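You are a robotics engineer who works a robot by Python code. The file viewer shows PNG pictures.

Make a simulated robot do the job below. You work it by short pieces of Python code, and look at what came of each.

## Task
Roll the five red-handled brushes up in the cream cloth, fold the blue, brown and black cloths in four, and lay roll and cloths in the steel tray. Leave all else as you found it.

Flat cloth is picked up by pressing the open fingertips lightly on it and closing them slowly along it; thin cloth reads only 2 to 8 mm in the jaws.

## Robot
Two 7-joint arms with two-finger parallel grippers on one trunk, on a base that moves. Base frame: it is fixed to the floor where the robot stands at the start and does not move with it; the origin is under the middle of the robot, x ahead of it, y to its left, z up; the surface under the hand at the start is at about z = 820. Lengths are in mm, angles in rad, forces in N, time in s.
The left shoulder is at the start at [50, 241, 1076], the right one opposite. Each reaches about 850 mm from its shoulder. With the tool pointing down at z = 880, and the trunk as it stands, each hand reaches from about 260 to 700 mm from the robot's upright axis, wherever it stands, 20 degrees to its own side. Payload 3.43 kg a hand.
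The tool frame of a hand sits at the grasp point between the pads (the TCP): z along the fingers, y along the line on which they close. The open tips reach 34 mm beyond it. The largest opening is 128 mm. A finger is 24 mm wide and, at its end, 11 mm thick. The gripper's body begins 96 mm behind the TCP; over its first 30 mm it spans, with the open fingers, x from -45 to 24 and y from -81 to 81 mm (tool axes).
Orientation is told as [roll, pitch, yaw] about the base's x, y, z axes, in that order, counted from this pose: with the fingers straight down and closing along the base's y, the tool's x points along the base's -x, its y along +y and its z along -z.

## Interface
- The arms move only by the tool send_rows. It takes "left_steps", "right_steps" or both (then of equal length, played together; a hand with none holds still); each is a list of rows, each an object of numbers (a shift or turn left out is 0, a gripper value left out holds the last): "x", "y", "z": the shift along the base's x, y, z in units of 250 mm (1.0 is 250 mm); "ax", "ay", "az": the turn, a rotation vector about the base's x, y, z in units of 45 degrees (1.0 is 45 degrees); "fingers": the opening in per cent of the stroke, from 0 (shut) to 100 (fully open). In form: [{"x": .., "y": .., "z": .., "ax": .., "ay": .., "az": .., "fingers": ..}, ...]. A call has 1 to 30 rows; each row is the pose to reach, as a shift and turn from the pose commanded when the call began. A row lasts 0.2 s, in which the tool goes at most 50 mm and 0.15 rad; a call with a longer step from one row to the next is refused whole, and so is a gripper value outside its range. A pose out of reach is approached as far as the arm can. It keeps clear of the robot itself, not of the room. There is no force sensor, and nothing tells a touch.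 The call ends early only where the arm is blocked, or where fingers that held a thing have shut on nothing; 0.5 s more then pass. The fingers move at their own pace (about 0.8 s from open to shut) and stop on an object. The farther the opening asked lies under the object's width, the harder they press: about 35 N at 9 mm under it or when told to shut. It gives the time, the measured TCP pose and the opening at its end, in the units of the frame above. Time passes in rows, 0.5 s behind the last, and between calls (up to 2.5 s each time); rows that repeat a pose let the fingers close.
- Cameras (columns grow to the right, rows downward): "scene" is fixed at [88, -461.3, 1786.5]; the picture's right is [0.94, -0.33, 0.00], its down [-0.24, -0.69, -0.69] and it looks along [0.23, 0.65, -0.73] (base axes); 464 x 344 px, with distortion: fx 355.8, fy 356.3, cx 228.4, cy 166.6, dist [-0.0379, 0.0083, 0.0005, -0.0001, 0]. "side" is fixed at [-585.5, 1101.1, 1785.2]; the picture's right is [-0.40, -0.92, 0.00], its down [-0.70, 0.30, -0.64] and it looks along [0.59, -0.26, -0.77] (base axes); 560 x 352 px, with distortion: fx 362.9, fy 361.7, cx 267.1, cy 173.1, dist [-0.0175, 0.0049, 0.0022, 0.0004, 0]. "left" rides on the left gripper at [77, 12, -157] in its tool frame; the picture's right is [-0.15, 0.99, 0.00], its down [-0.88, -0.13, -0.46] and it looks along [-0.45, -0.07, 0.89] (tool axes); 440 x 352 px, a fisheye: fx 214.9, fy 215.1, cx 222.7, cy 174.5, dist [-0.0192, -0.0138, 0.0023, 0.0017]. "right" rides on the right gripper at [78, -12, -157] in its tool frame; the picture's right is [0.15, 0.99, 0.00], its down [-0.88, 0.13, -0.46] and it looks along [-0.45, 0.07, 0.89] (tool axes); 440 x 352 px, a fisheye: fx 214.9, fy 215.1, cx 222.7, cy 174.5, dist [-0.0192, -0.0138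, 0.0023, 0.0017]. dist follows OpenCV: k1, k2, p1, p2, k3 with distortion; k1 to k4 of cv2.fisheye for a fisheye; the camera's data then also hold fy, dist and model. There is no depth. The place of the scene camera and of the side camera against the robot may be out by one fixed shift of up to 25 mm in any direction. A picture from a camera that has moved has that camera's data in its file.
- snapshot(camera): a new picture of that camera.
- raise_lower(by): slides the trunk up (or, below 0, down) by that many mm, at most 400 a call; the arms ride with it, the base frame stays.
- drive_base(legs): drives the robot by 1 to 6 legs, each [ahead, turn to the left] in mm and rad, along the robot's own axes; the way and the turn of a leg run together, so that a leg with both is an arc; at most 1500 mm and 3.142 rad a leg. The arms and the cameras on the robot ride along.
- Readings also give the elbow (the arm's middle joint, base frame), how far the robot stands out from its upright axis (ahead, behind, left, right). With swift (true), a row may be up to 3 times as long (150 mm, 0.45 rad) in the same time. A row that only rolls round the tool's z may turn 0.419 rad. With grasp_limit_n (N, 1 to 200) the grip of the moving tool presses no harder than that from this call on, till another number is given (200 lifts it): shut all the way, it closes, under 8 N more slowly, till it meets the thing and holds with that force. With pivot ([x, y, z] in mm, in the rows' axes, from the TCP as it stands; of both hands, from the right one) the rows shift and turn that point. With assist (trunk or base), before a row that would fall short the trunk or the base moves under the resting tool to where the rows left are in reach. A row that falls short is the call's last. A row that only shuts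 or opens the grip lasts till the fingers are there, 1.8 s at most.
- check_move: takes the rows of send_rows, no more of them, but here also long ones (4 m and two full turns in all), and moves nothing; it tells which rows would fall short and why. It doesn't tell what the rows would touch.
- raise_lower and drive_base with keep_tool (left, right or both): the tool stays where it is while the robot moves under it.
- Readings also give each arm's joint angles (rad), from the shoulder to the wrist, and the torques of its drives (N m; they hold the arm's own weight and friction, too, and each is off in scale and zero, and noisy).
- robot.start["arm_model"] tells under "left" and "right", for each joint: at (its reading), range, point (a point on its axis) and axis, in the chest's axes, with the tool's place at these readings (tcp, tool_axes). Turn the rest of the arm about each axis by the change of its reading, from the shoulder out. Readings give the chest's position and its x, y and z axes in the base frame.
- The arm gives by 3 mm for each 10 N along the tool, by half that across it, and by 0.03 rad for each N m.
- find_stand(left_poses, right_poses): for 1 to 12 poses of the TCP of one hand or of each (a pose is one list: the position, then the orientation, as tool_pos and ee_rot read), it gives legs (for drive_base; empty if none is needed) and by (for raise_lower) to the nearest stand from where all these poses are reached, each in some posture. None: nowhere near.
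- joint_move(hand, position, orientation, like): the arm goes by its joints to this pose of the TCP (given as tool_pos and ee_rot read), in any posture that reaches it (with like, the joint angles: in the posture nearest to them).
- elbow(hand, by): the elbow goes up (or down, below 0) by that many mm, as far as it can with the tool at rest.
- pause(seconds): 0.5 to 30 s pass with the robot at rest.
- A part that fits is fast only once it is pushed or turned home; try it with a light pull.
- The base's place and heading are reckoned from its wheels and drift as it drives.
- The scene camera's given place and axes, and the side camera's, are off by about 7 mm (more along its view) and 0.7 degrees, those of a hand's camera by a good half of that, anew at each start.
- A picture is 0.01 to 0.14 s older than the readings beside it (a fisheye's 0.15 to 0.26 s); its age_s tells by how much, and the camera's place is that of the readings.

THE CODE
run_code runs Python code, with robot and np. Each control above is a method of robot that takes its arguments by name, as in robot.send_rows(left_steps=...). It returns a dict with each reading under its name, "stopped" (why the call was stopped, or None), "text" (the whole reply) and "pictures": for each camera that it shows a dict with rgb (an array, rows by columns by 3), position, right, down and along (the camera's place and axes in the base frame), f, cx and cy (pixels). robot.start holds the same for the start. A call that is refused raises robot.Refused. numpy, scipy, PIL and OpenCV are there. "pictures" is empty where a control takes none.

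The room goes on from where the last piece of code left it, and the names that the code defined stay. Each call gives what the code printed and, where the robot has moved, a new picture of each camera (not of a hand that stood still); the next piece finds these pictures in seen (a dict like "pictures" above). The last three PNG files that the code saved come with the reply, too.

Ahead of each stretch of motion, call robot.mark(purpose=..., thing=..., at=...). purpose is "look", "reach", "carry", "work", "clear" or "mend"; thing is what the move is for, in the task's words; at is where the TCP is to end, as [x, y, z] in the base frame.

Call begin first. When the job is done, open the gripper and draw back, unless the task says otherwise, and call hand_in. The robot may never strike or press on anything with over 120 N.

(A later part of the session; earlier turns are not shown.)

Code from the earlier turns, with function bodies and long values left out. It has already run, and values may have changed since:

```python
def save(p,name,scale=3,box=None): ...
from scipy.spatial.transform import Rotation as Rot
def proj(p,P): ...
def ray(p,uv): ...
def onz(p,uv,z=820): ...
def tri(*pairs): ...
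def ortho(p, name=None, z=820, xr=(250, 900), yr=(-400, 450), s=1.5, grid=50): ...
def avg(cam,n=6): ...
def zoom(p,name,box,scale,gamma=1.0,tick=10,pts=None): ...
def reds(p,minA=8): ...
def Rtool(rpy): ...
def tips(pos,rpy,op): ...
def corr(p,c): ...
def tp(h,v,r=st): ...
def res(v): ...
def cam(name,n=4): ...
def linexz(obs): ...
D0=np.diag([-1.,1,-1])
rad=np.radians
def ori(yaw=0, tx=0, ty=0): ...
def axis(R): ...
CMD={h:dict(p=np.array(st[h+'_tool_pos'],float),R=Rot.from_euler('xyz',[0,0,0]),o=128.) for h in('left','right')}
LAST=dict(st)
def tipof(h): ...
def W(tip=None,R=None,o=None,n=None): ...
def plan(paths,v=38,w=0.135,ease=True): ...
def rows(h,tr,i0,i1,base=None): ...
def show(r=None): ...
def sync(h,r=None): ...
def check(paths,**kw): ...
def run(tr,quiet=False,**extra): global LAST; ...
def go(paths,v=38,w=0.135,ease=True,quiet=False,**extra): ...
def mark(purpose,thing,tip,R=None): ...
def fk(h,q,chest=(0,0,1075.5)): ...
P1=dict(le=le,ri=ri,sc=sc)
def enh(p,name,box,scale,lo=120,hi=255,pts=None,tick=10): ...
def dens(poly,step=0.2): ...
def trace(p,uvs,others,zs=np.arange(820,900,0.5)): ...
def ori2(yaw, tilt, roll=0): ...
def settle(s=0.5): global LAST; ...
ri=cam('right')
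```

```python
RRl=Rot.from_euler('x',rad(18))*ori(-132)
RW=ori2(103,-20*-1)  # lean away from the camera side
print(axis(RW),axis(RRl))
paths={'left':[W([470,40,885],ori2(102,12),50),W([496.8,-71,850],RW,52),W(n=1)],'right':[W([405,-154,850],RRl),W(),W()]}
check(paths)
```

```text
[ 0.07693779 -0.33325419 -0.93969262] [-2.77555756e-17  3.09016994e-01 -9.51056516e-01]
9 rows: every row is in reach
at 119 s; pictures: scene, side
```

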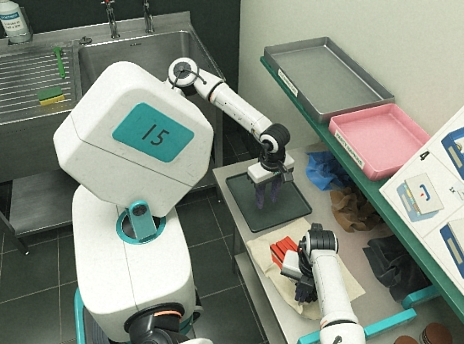

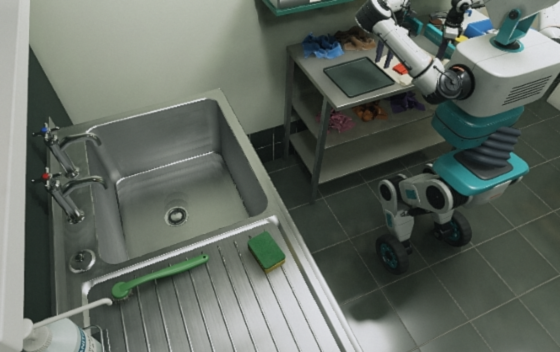

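```python
from scipy.spatial import cKDTree
def boxpts(xr,yr,zr,s=10):
    g=[np.linspace(a,b,max(2,int(abs(b-a)/s)+1)) for a,b in(xr,yr,zr)];P=np.stack(np.meshgrid(*g,indexing='ij'),-1).reshape(-1,3)
    m=np.zeros(len(P),bool)
    for i,gi in enumerate(g): m|=(P[:,i]==gi[0])|(P[:,i]==gi[-1])
    return P[m]
def handpts(h,o):
    cy=12 if h=='left' else -12
    P=[boxpts((-45,24),(-84,84),(-96,-150)),boxpts((62,94),(cy-15,cy+15),(-142,-175)),boxpts((30,70),(cy-8,cy+8),(-165,-190))]
    for s in(-1,1):
        P+= [boxpts((-12,12),(s*o/2,s*(o/2+11)),(34,-10)),boxpts((-12,12),(s*o/2,s*(o/2+18)),(-10,-96))]
    a=np.linspace(0,2*np.pi,20,endpoint=False)
    for z in np.arange(-150,-205,-10): P.append(np.c_[40*np.cos(a),40*np.sin(a),np.full(20,z)])
    u=np.random.RandomState(0).normal(size=(200,3));u/=np.linalg.norm(u,axis=1)[:,None];P.append(u*44+[0,0,-236])
    return np.vstack(P)
def world(h,p,R,o): return handpts(h,o)@(R.as_matrix()@D0).T+p
OBST={'shelf':((574,850),(-700,575),(1123,1143)),'tray':((586,838),(166,550),(1143,1182)),'pink':((590,810),(-70,160),(1143,1185)),'card':((590,850),(-700,-60),(1143,1450)),'wall':((835,900),(-900,900),(0,2000)),
 'blk1':((352,512),(-275,-245),(820,892)),'blk2':((512,670),(-305,-272),(820,892)),'blk3':((668,830),(-280,-245),(820,892)),'chest':((-150,135),(-185,185),(850,1200))}
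def boxd(P,b):
    lo=np.array([x[0] for x in b]);hi=np.array([x[1] for x in b]);d=np.maximum(np.maximum(lo-P,P-hi),0);return np.linalg.norm(d,axis=1).min()
def clear(paths,thr=25,**kw):
    tr=plan(paths,**kw);n=len(next(iter(tr.values()))[0]);m={}
    for i in range(n):
        Pw={}
        for h in('left','right'):
            if h in tr: Pw[h]=world(h,tr[h][0][i],tr[h][1][i],tr[h][2][i])
            else: Pw[h]=world(h,CMD[h]['p'],CMD[h]['R'],CMD[h]['o'])
        d={'hands':cKDTree(Pw['left']).query(Pw['right'])[0].min()}
        for h in tr:
            for k,b in OBST.items(): d[h+'-'+k]=boxd(Pw[h],b)
            on=Pw[h][Pw[h][:,0]>340];d[h+'-table']=(on[:,2].min()-820) if len(on) else 99
        for k,v in d.items():
            if k not in m or v<m[k][0]: m[k]=(round(float(v),1),i)
    print('clearance',{k:v for k,v in m.items() if v[0]<thr or k=='hands'},'of',n)
paths={'left':[W([462,95,890],ori2(101,8),46,n=4),W([488,-25,875],ori2(102,18),50),W([496.8,-71,848],RW,52),W(n=1)],'right':[W([405,-154,850],RRl),W(),W(),W()]}
clear(paths)
print('block top',tri((P1['ri'],(314,186)),(P1['sc'],proj(P1['sc'],onz(P1['ri'],(314,186),880))[0])))
print([onz(P1['ri'],(314,186),z).round() for z in(870,890,910)],[onz(P1['ri'],u,820).round() for u in[(300,165),(312,188),(371,194),(382,181)]])
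```

```text
clearance {'hands': (34.4, 10), 'left-table': (23.9, 11)} of 12
block top (array([ 498.3, -251.4,  880. ]), [0.0, 0.0])
[array([ 504., -257.,  870.]), array([ 492., -246.,  890.]), array([ 480., -236.,  910.])] [array([ 499., -251.,  820.]), array([ 532., -286.,  820.]), array([ 666., -287.,  820.]), array([ 681., -258.,  820.])]
at 119 s; pictures: none, as the robot has not moved
```

```python
mark('mend','red-handled brushes',[496.8,-71,848],RW)
go(paths)
le=cam('left');T=tips(LAST['left_tool_pos'],LAST['left_ee_rot'],LAST['left_opening'])
T2=T.copy();T2[:,2]=829.4
enh(le,'a.png',(130,60,330,230),6,20,255,pts=T2);ortho(le,'b.png',z=830,xr=(380,540),yr=(-170,40),s=5,grid=10);print(T.round(1))
```

```text
left tip [497.3 -71.3 847.7] err [ 0.5 -0.3 -0.2] [0.1 0.  0. ] open 51.7 elb [341.0, 275.0, 1179.0] q [ 1.94  0.17 -1.99  1.46 -1.07  0.94 -0.23] tau [15.6  0.8  5.8 -2.4  0.  -0.4  0.1]
right tip [ 405.4 -154.2  850. ] err [ 0.4 -0.1  0.1] [-0.1  0.  -0.2] open 1.8 elb [234.0, -480.0, 1150.0] q [ 2.    0.94 -1.98  2.03 -1.2   1.15  0.14] tau [11.  -1.2  6.4 -1.6  0.3 -0.3 -0. ]
t 121.6 chest [0.1, 0.0, 1075.4] stopped None
[[519.9 -54.4 843.6]
 [530.7 -52.  843.6]
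 [525.  -76.4 851.8]
 [535.7 -74.  851.8]
 [469.6 -66.1 843.6]
 [458.9 -68.6 843.6]
 [474.7 -88.1 851.8]
 [463.9 -90.6 851.8]]
at 122 s; pictures: scene, right, left, side, a.png, b.png
```

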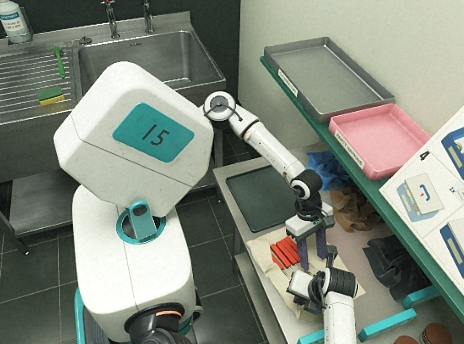

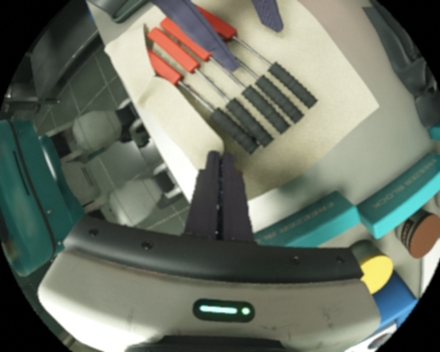

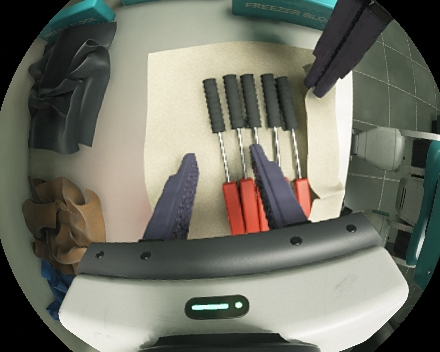

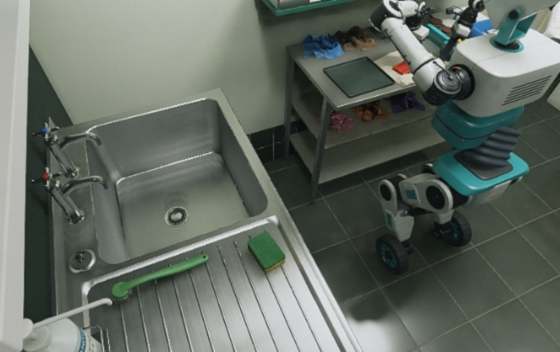

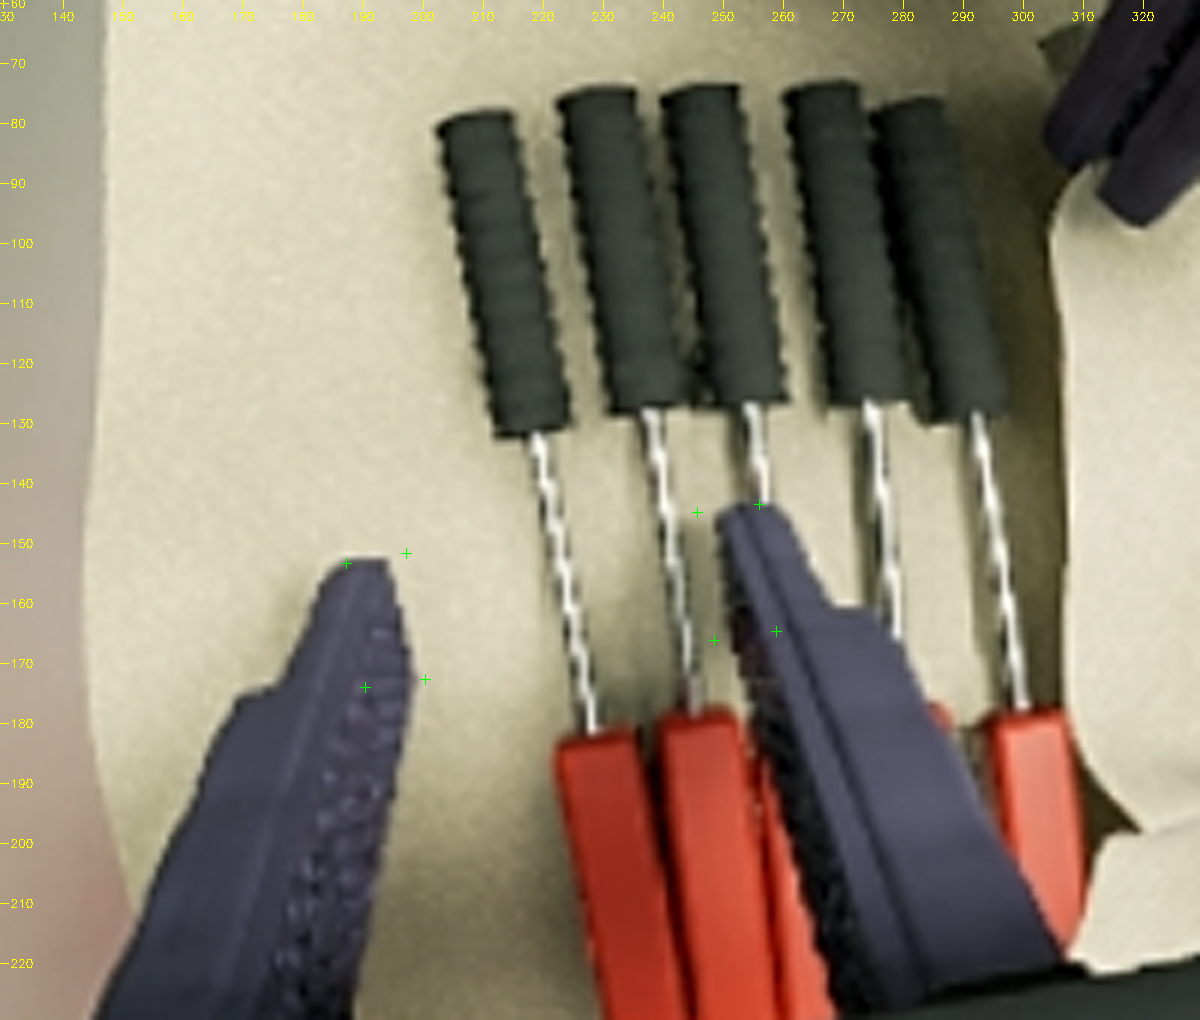

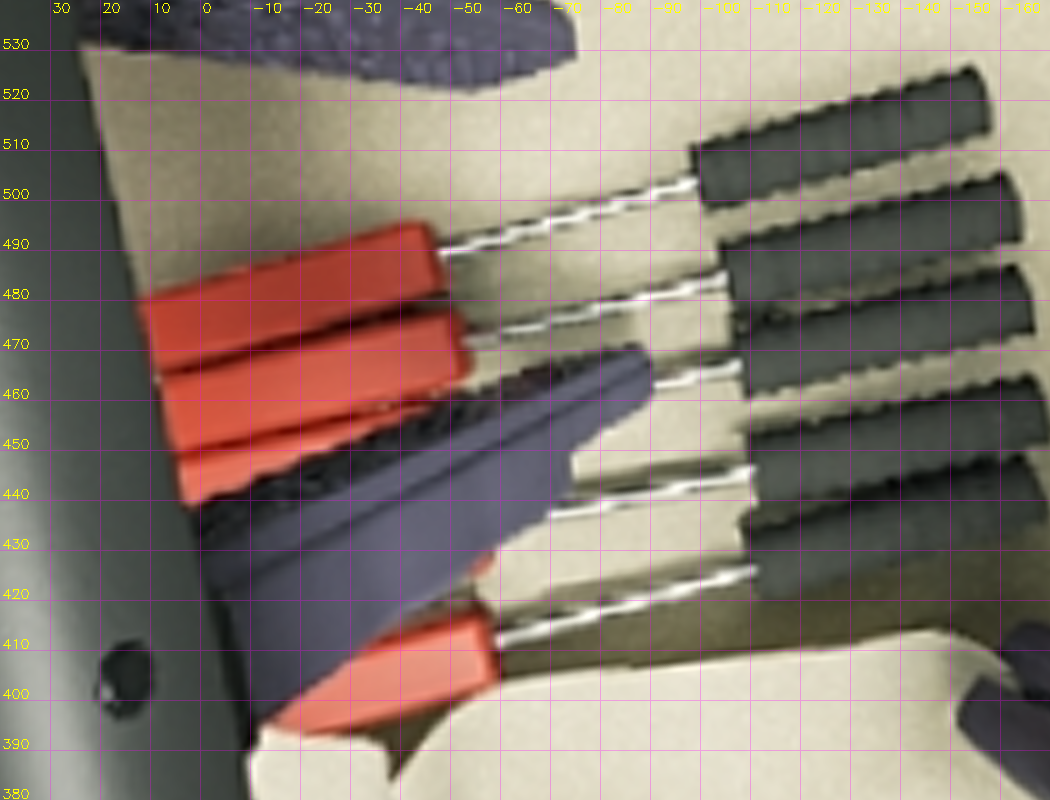

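```python
RW2=ori2(100,20)
mark('mend','red-handled brushes',[481.5,-76,827.5],RW2)
paths={'left':[W([499,-71,840],n=2),W([499,-71,827.5],n=3),W([481.5,-76,827.5],RW2,n=6),W(n=1)]}
clear(paths);go(paths)
le=cam('left');ri=cam('right')
ortho(ri,'a.png',z=837,xr=(370,540),yr=(-170,50),s=5,grid=10);ortho(le,'b.png',z=830,xr=(370,540),yr=(-170,50),s=5,grid=10);
```

```text
clearance {'hands': (24.8, 10), 'left-table': (3.4, 11)} of 12
left tip [481.5 -75.9 827.7] err [-0.2  0.   0.3] [ 0.2 -0.2  0.2] open 51.7 elb [342.0, 273.0, 1175.0] q [ 1.93  0.16 -2.02  1.51 -1.09  0.89 -0.24] tau [15.5  1.7  6.2 -2.6  0.2 -0.3  0. ]
right tip [ 405.4 -154.3  850. ] err [ 0.4 -0.2  0.1] [-0.1  0.  -0.2] open 1.8 elb [234.0, -480.0, 1150.0] q [ 2.    0.94 -1.98  2.03 -1.2   1.15  0.14] tau [11.5 -1.7  6.3 -1.4  0.3 -0.3  0. ]
t 124.1 chest [-0.0, 0.0, 1075.1] stopped None
at 124 s; pictures: scene, left, side, a.png, b.png
```

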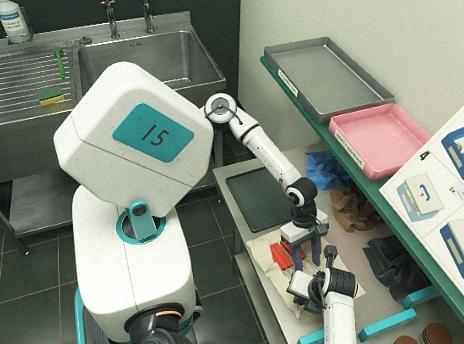

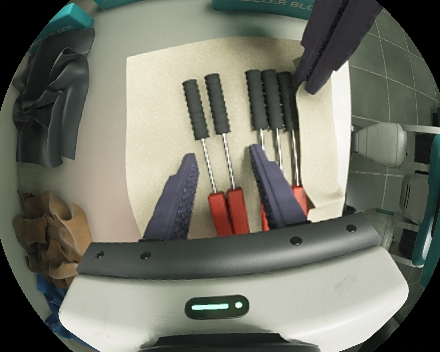

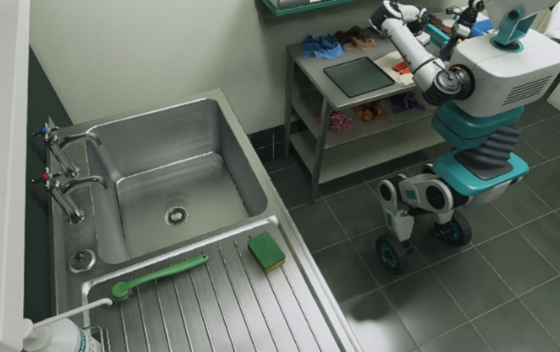

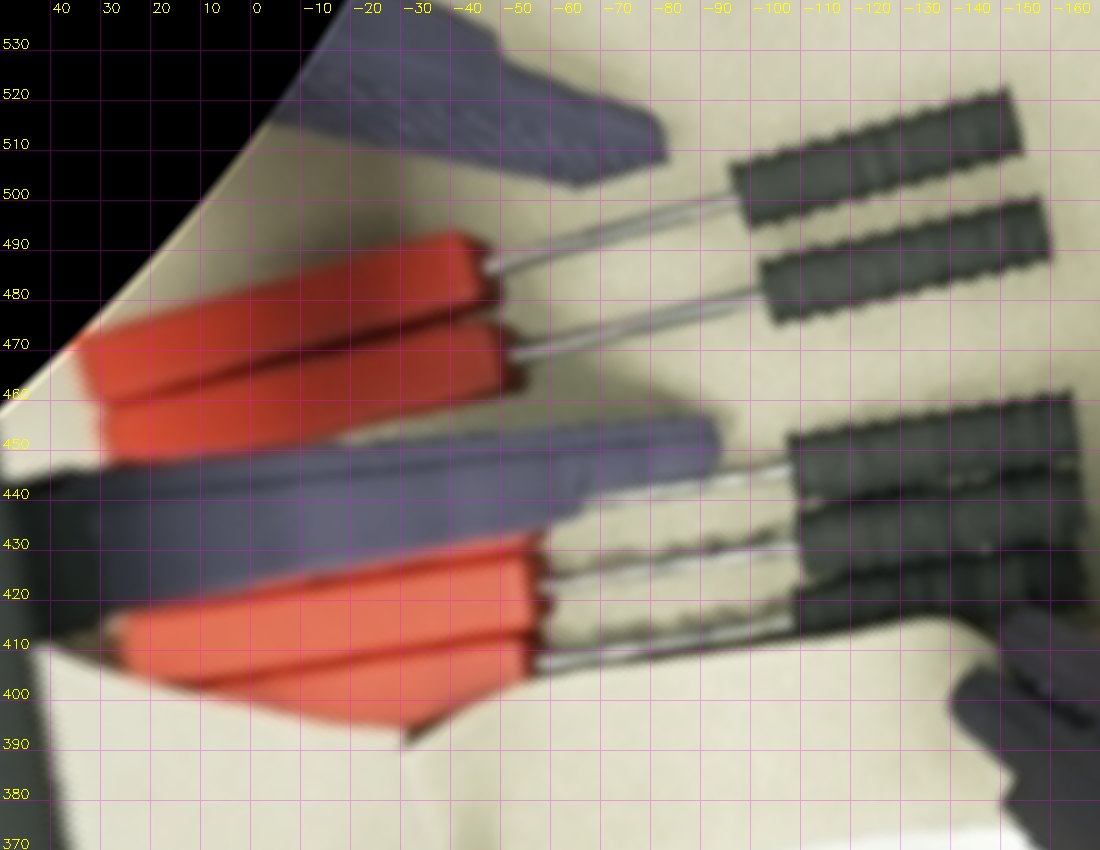

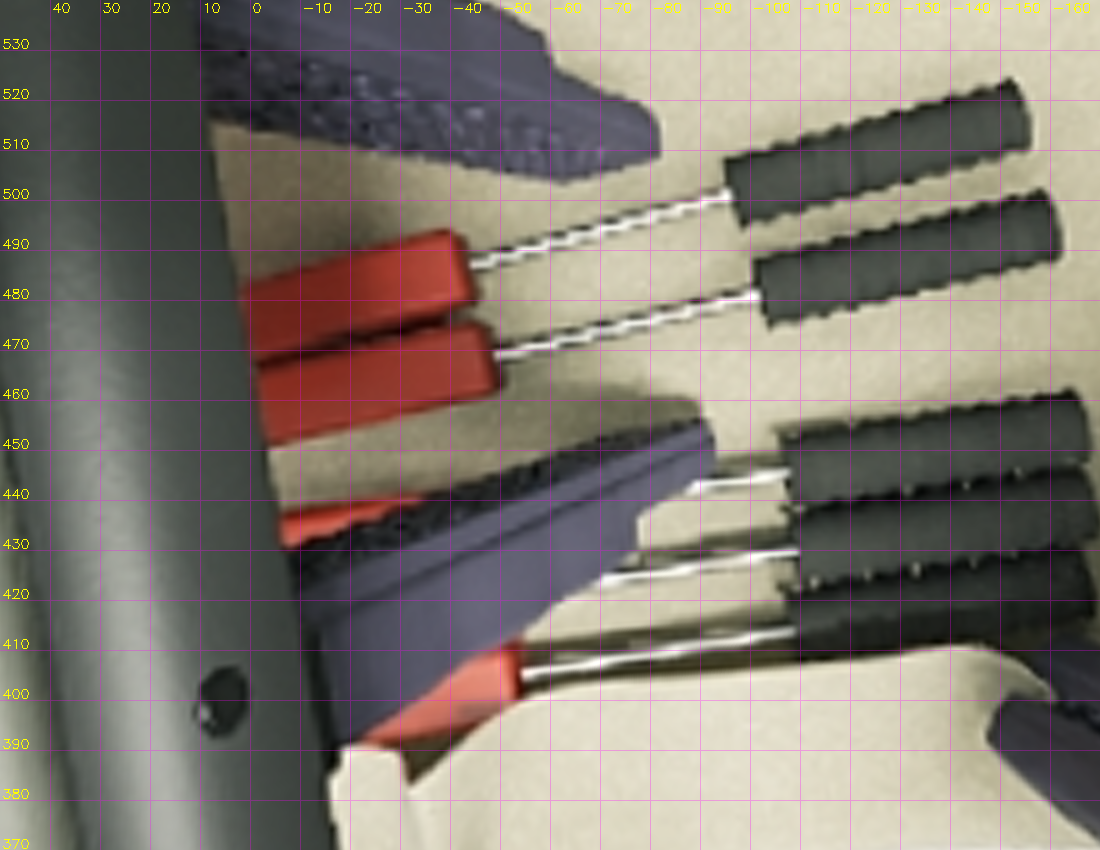

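```python
RW3=ori2(101.5,20)
mark('mend','red-handled brushes',[471,-27,827.5],RW3)
go({'left':[W([487.5,-65,827.5],RW3,n=2),W([480.7,-25.5,827.5],n=5),W([472,-27,827.5],o=33,n=4),W(o=22,n=2),W(n=1)]},ease=False)
assert 28<LAST['left_opening']<34
RW4=ori2(99.3,20)
paths={'left':[W([471,-27,851],n=3),W([424,-34.5,852],RW4,n=4),W([420.5,-35,845],n=2),W(n=1)]}
clear(paths)
mark('carry','red-handled brushes',[420.5,-35,845],RW4)
go(paths)
le=cam('left');ri=cam('right')
enh(le,'a.png',(130,40,330,230),5,20,255);enh(ri,'b.png',(120,0,330,180),5,10,255);
```

```text
left tip [472.6 -26.8 827.2] err [ 0.5  0.1 -0.2] [ 0.1 -0.1 -0. ] open 31.0 elb [331.0, 319.0, 1181.0] q [ 1.96  0.31 -2.05  1.66 -1.13  0.87 -0.22] tau [15.4  0.6  6.1 -2.4  0.1 -0.4  0. ]
right tip [ 405.4 -154.3  850. ] err [ 0.4 -0.2  0.1] [-0.1  0.  -0.2] open 1.8 elb [234.0, -480.0, 1150.0] q [ 2.    0.94 -1.98  2.03 -1.2   1.15  0.14] tau [11.5 -1.8  6.3 -1.4  0.3 -0.3  0. ]
t 132.3 chest [-0.0, 0.0, 1075.1] stopped None
clearance {'hands': (64.3, 3), 'left-table': (11.1, 0)} of 10
left tip [420.7 -34.9 844.3] err [ 0.3  0.  -0.6] [ 0.1  0.  -0.1] open 31.0 elb [320.0, 322.0, 1208.0] q [ 2.06  0.32 -2.06  1.84 -1.14  0.83 -0.11] tau [14.   0.5  6.1 -2.9  0.1 -0.4  0. ]
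right tip [ 405.3 -154.3  849.9] err [ 0.3 -0.2 -0. ] [-0.1  0.  -0.2] open 1.8 elb [234.0, -480.0, 1151.0] q [ 1.99  0.94 -1.98  2.03 -1.2   1.15  0.14] tau [11.5 -1.8  6.3 -1.3  0.3 -0.2  0. ]
t 134.6 chest [0.1, -0.0, 1076.5] stopped None
at 136 s; pictures: scene, left, side, a.png, b.png
```

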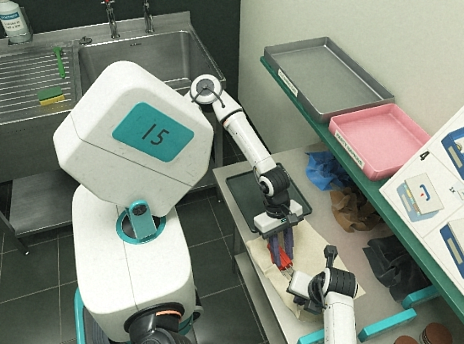

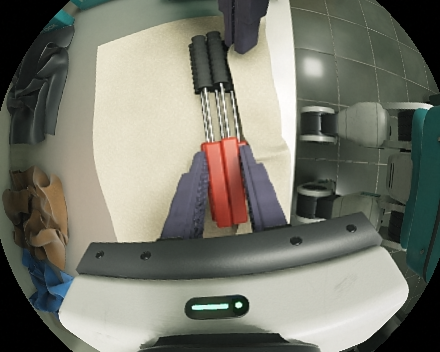

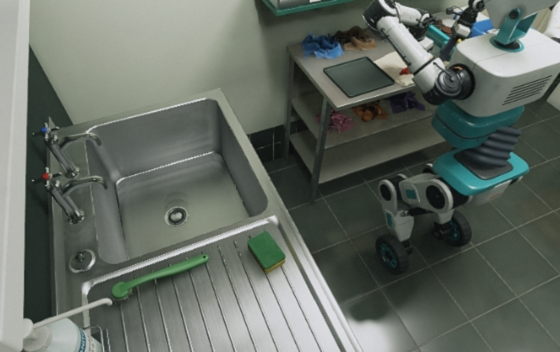

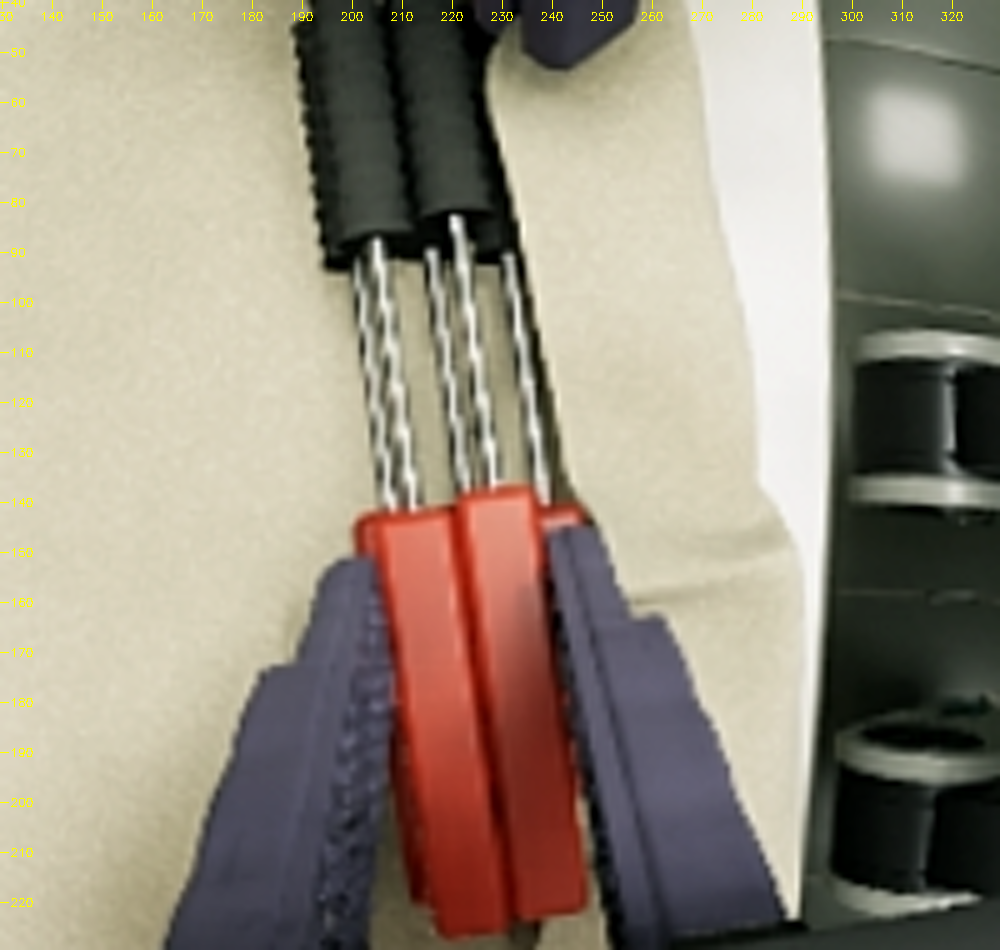

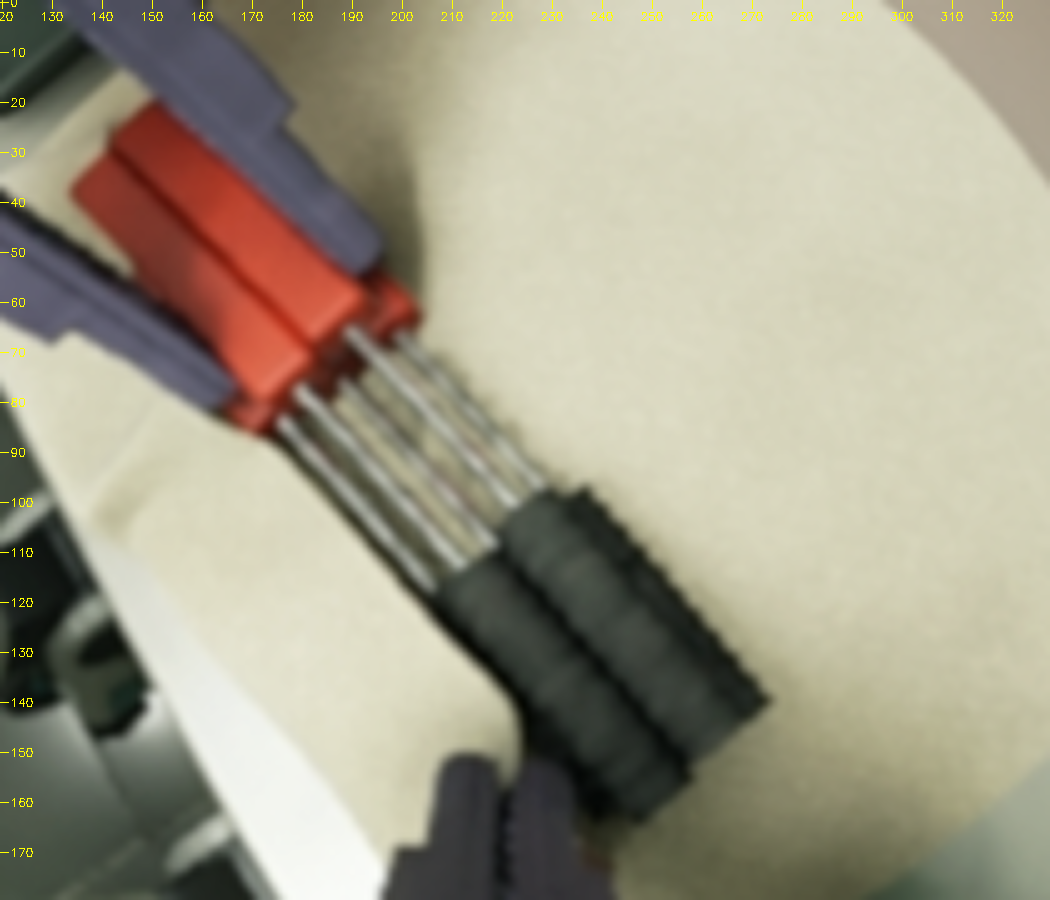

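```python
mark('clear','red-handled brushes',[418,-20,880],ori2(99,14))
go({'left':[W([420.5,-35,843.5],n=1),W(o=42,n=3),W([418,-20,880],ori2(99,14),n=3)]},quiet=True)
RLc=ori(88)
mark('reach','cream cloth',[385,48,868],RLc)
go({'left':[W([385,48,868],RLc,36,n=4),W(n=1)]})
le=cam('left',6);ri=cam('right',6);sc=cam('scene',6);si=cam('side',6)
enh(le,'a.png',(140,0,320,190),6,90,255);enh(si,'b.png',(370,40,440,95),14,60,230);enh(sc,'c.png',(240,205,340,330),8,60,250);
```

```text
left tip [384.7  48.5 868.1] err [-0.4  0.4  0.1] [ 0.1 -0.1  0.2] open 35.9 elb [300.0, 317.0, 1243.0] q [ 2.19  0.3  -2.05  1.88 -1.05  1.18 -0.27] tau [13.4  1.6  5.3 -2.8  0.1  0.   0. ]
right tip [ 405.4 -154.5  850. ] err [ 0.4 -0.4  0.1] [-0.1  0.  -0.2] open 1.8 elb [233.0, -480.0, 1149.0] q [ 2.    0.94 -1.98  2.03 -1.2   1.15  0.14] tau [11.7 -1.7  6.5 -1.6  0.4 -0.2 -0. ]
t 139.3 chest [0.1, -0.2, 1074.6] stopped None
at 139 s; pictures: scene, left, side, a.png, b.png, c.png
```

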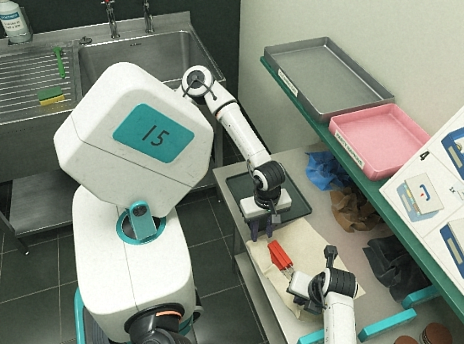

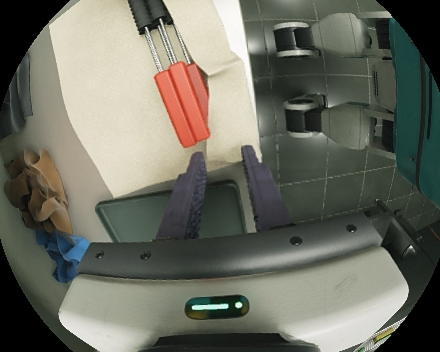

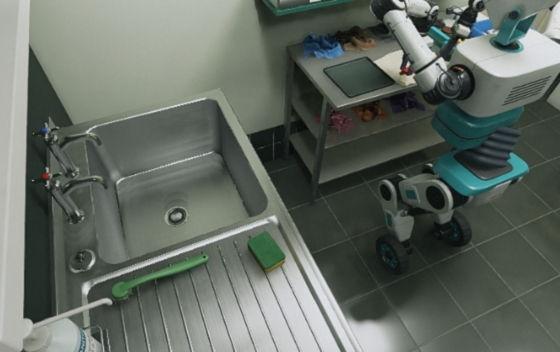

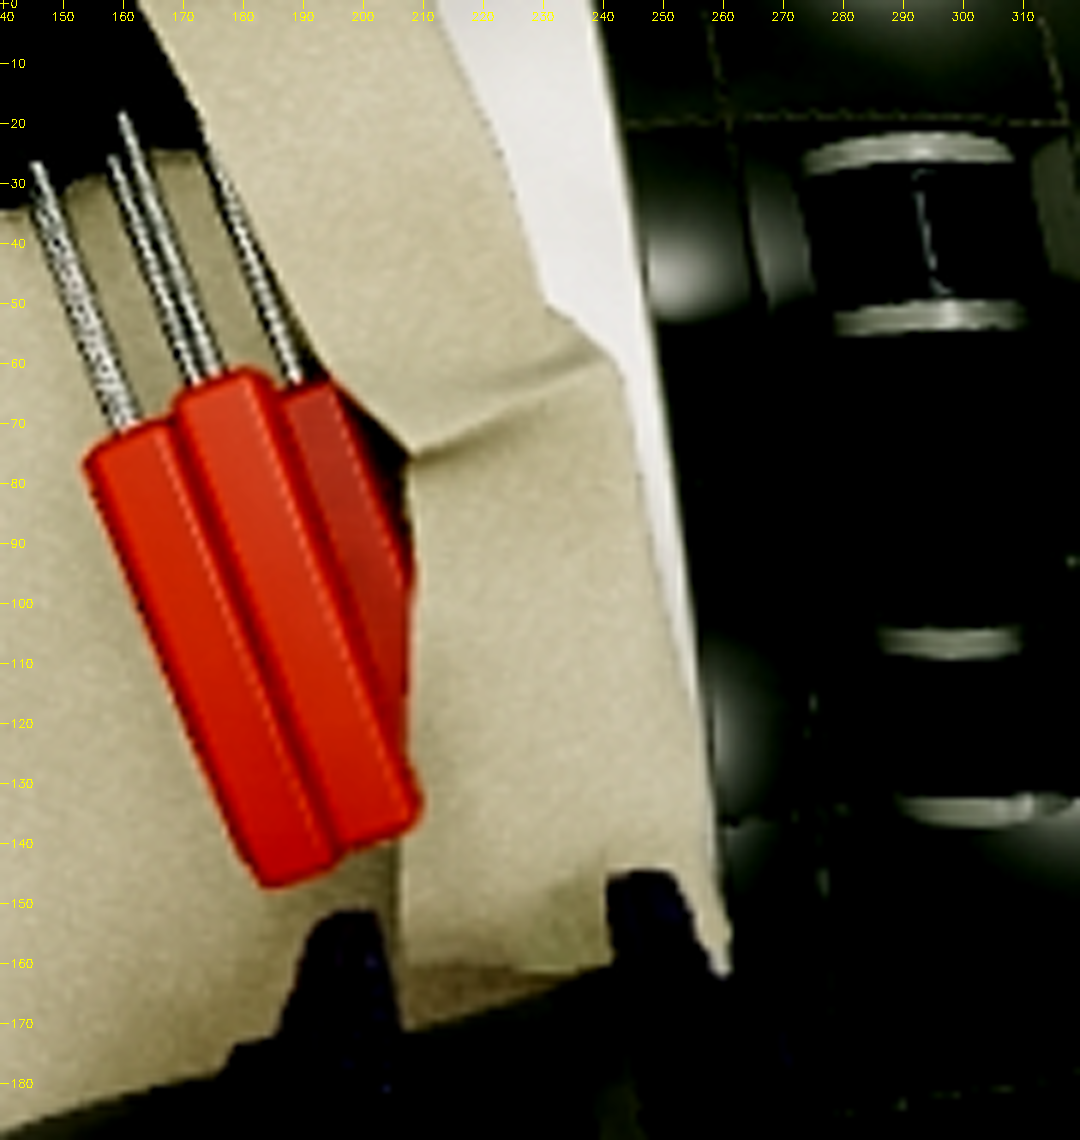

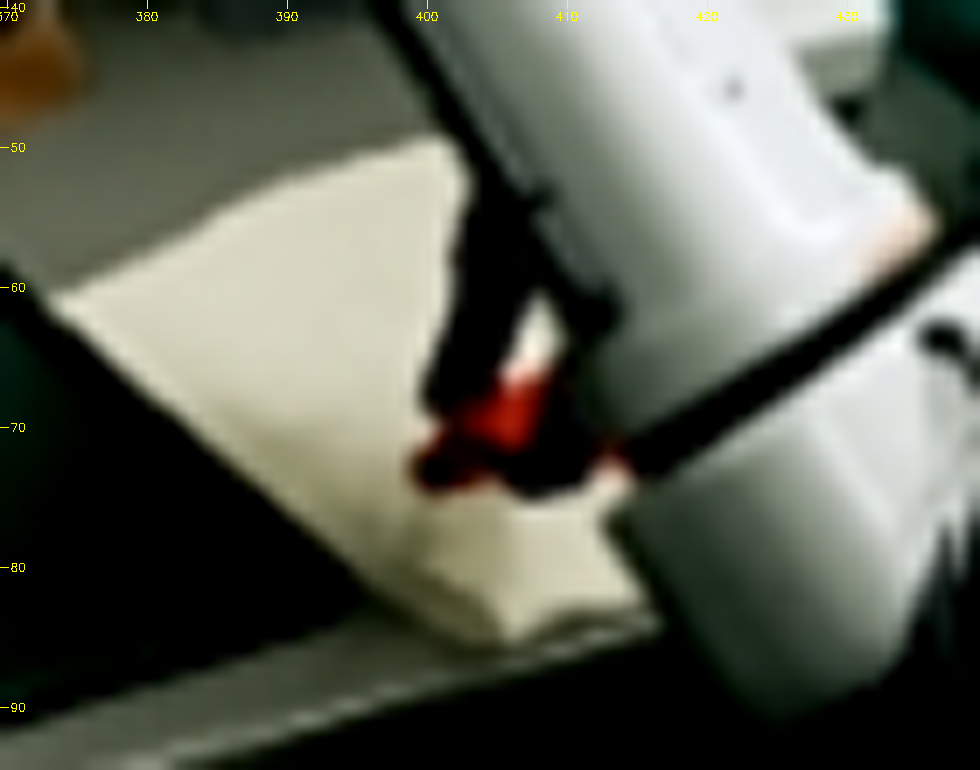

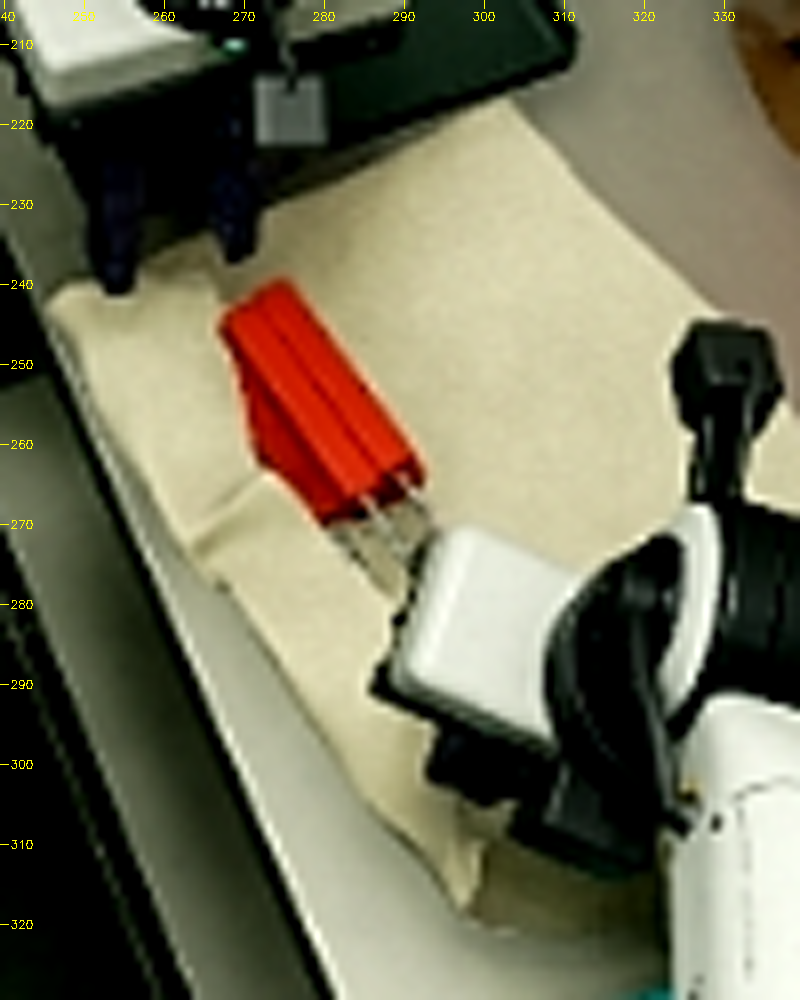

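```python
print('corner',tri((le,(206.5,160)),(sc,(265.3,238.5))),'fold end',tri((le,(260.5,161.5)),(sc,(245.3,242.3)),(si,(405.5,85))))
print('notch',tri((le,(208,75.5)),(sc,(273,263.5))),'b4 butt back',tri((le,(209.5,135)),(sc,(267,245))),'b5 butt front',tri((le,(183.5,147)),(sc,(275.5,239.3))))
ortho(le,'a.png',z=835,xr=(335,470),yr=(-110,90),s=6,grid=10);ortho(sc,'b.png',z=821,xr=(330,620),yr=(-230,110),s=3.5,grid=20);
```

```text
corner (array([408.3,  63.4, 820.6]), [2.3, 2.3]) fold end (array([343.5,  69.1, 830.7]), [4.8, 4.0, 1.3])
notch (array([386. , -33.7, 844.8]), [2.5, 2.5]) b4 butt back (array([395.5,  26.9, 845.7]), [1.7, 1.7]) b5 butt front (array([425.3,  33.5, 849.7]), [2.3, 2.3])
at 139 s; pictures: a.png, b.png
```

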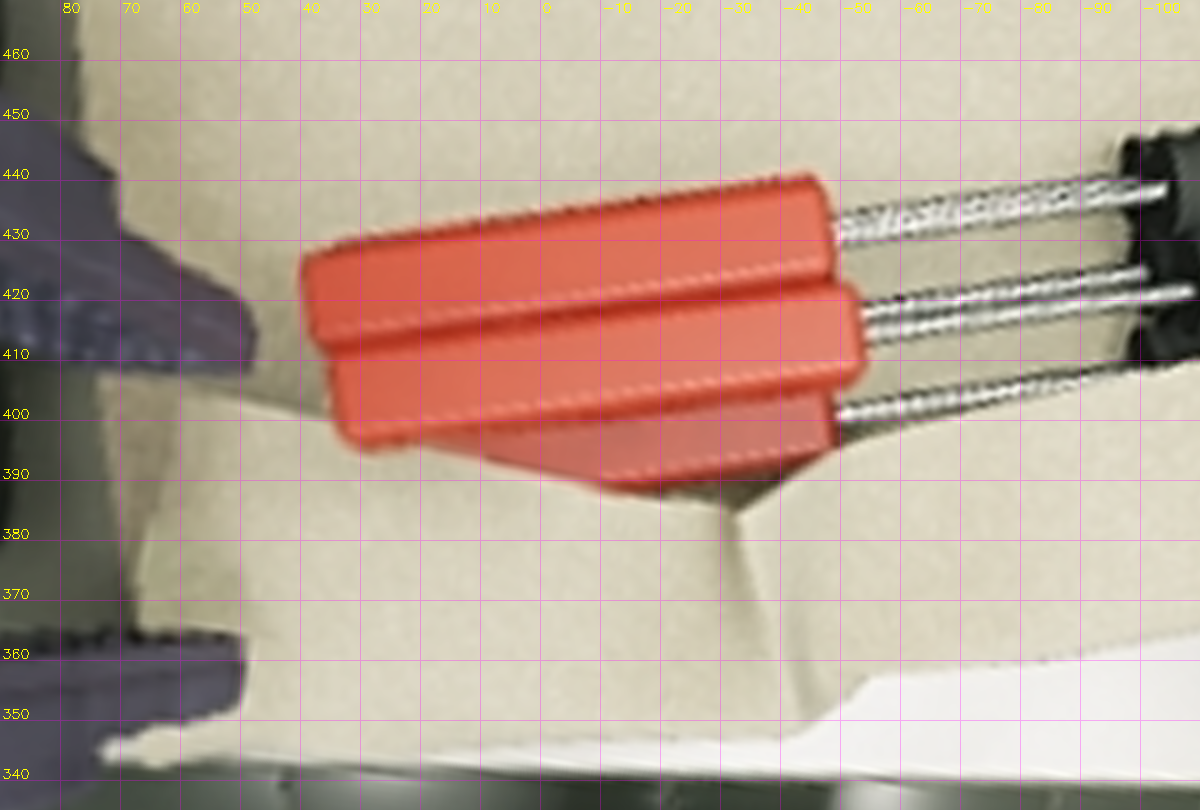

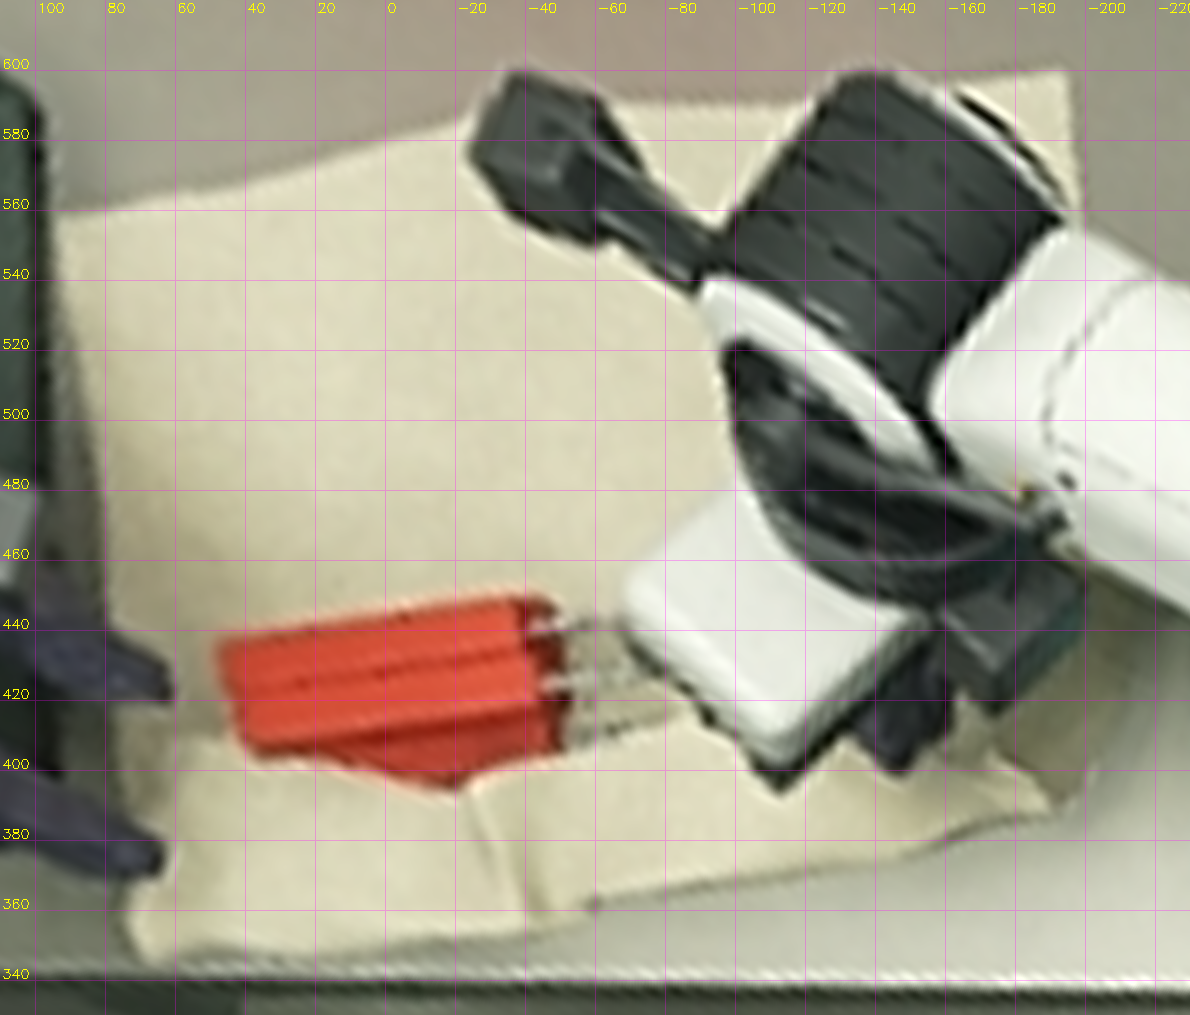

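```python
RLc=ori(84)
mark('reach','cream cloth',[386,50,825.3],RLc)
go({'left':[W([388,50,845],RLc,35,n=2),W([388,50,825.3],n=4),W([386,50,825.3],o=0,n=7),W(n=1)]})
le=cam('left');enh(le,'a.png',(140,60,320,200),6,60,255);
```

```text
left tip [385.8  50.3 825.3] err [-0.2  0.1  0. ] [ 0.3 -0.   0.1] open 7.0 elb [314.0, 312.0, 1222.0] q [ 2.11  0.29 -2.09  1.9  -1.15  1.11 -0.3 ] tau [13.6  1.3  5.3 -2.8  0.1  0.   0. ]
right tip [ 405.4 -154.3  850. ] err [ 0.4 -0.2  0.1] [-0.1  0.  -0.2] open 1.8 elb [234.0, -480.0, 1149.0] q [ 2.    0.94 -1.98  2.03 -1.2   1.15  0.14] tau [11.4 -1.7  6.3 -1.4  0.3 -0.3  0. ]
t 143.5 chest [-0.0, 0.0, 1074.6] stopped None
at 144 s; pictures: scene, left, side, a.png
```

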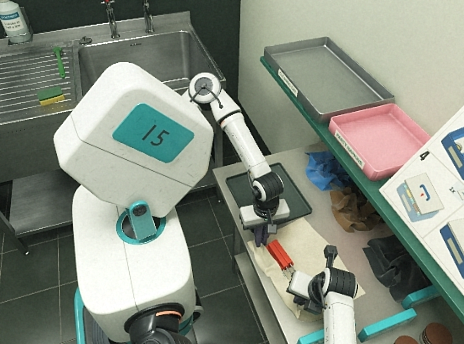

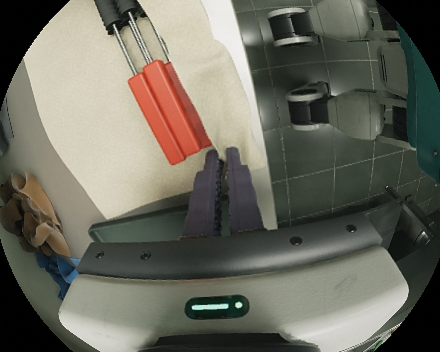

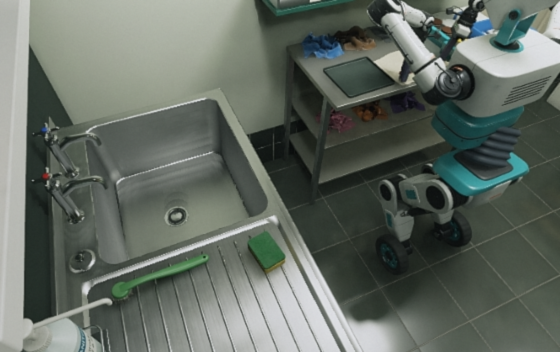

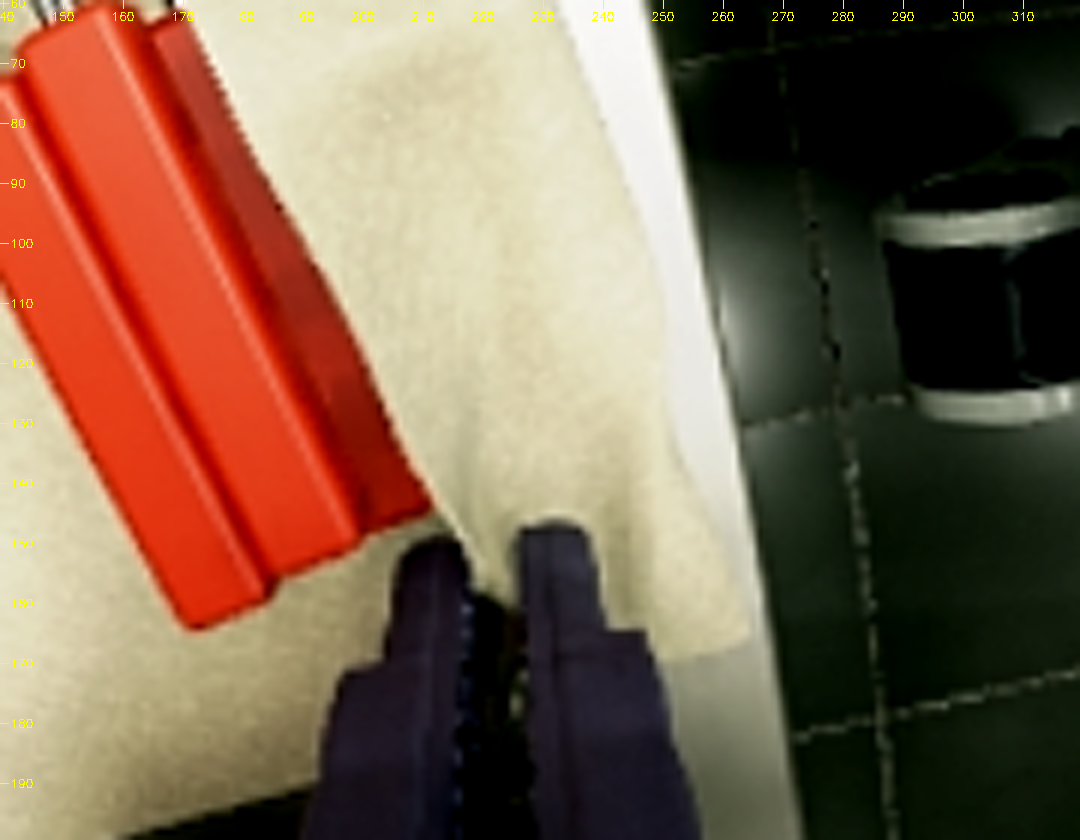

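```python
RRm=Rot.from_euler('x',rad(8))*ori(-132);RLd=ori(97)
paths={'left':[W([380,52,848],n=3),W([388,53,870],ori(90),n=3),W([412,55,873],RLd,n=3),W([430,57,858],n=3),W(n=1)],
       'right':[W([402,-156,862],n=3),W([415,-155,874],n=3),W([448,-152,874],RRm,n=3),W([470,-149,856],n=3),W(n=1)]}
clear(paths)
mark('work','cream cloth',[430,57,858],RLd)
go(paths)
le=cam('left');ri=cam('right');sc=cam('scene')
enh(le,'a.png',(120,0,320,200),5,90,255);enh(ri,'b.png',(80,0,330,220),4,60,255);enh(sc,'c.png',(240,205,360,335),7,60,250);
```

```text
clearance {'hands': (59.8, 12), 'left-table': (11.2, 0)} of 13
left tip [429.8  57.1 858.1] err [-0.1  0.   0.1] [0.1 0.1 0.2] open 2.5 elb [310.0, 314.0, 1229.0] q [ 2.14  0.29 -2.09  1.73 -1.05  1.2  -0.25] tau [15.   0.5  5.1 -3.2  0.1 -0.   0.1]
right tip [ 470.2 -149.2  855.7] err [ 0.1 -0.3 -0.3] [ 0.2 -0.2 -0. ] open 1.8 elb [285.0, -420.0, 1172.0] q [ 2.    0.67 -1.99  1.73 -1.18  1.27  0.11] tau [14.  -0.4  6.4 -1.9  0.2 -0.1  0. ]
t 146.6 chest [-0.0, -0.0, 1075.2] stopped None
at 147 s; pictures: scene, right, left, side, a.png, b.png, c.png
```

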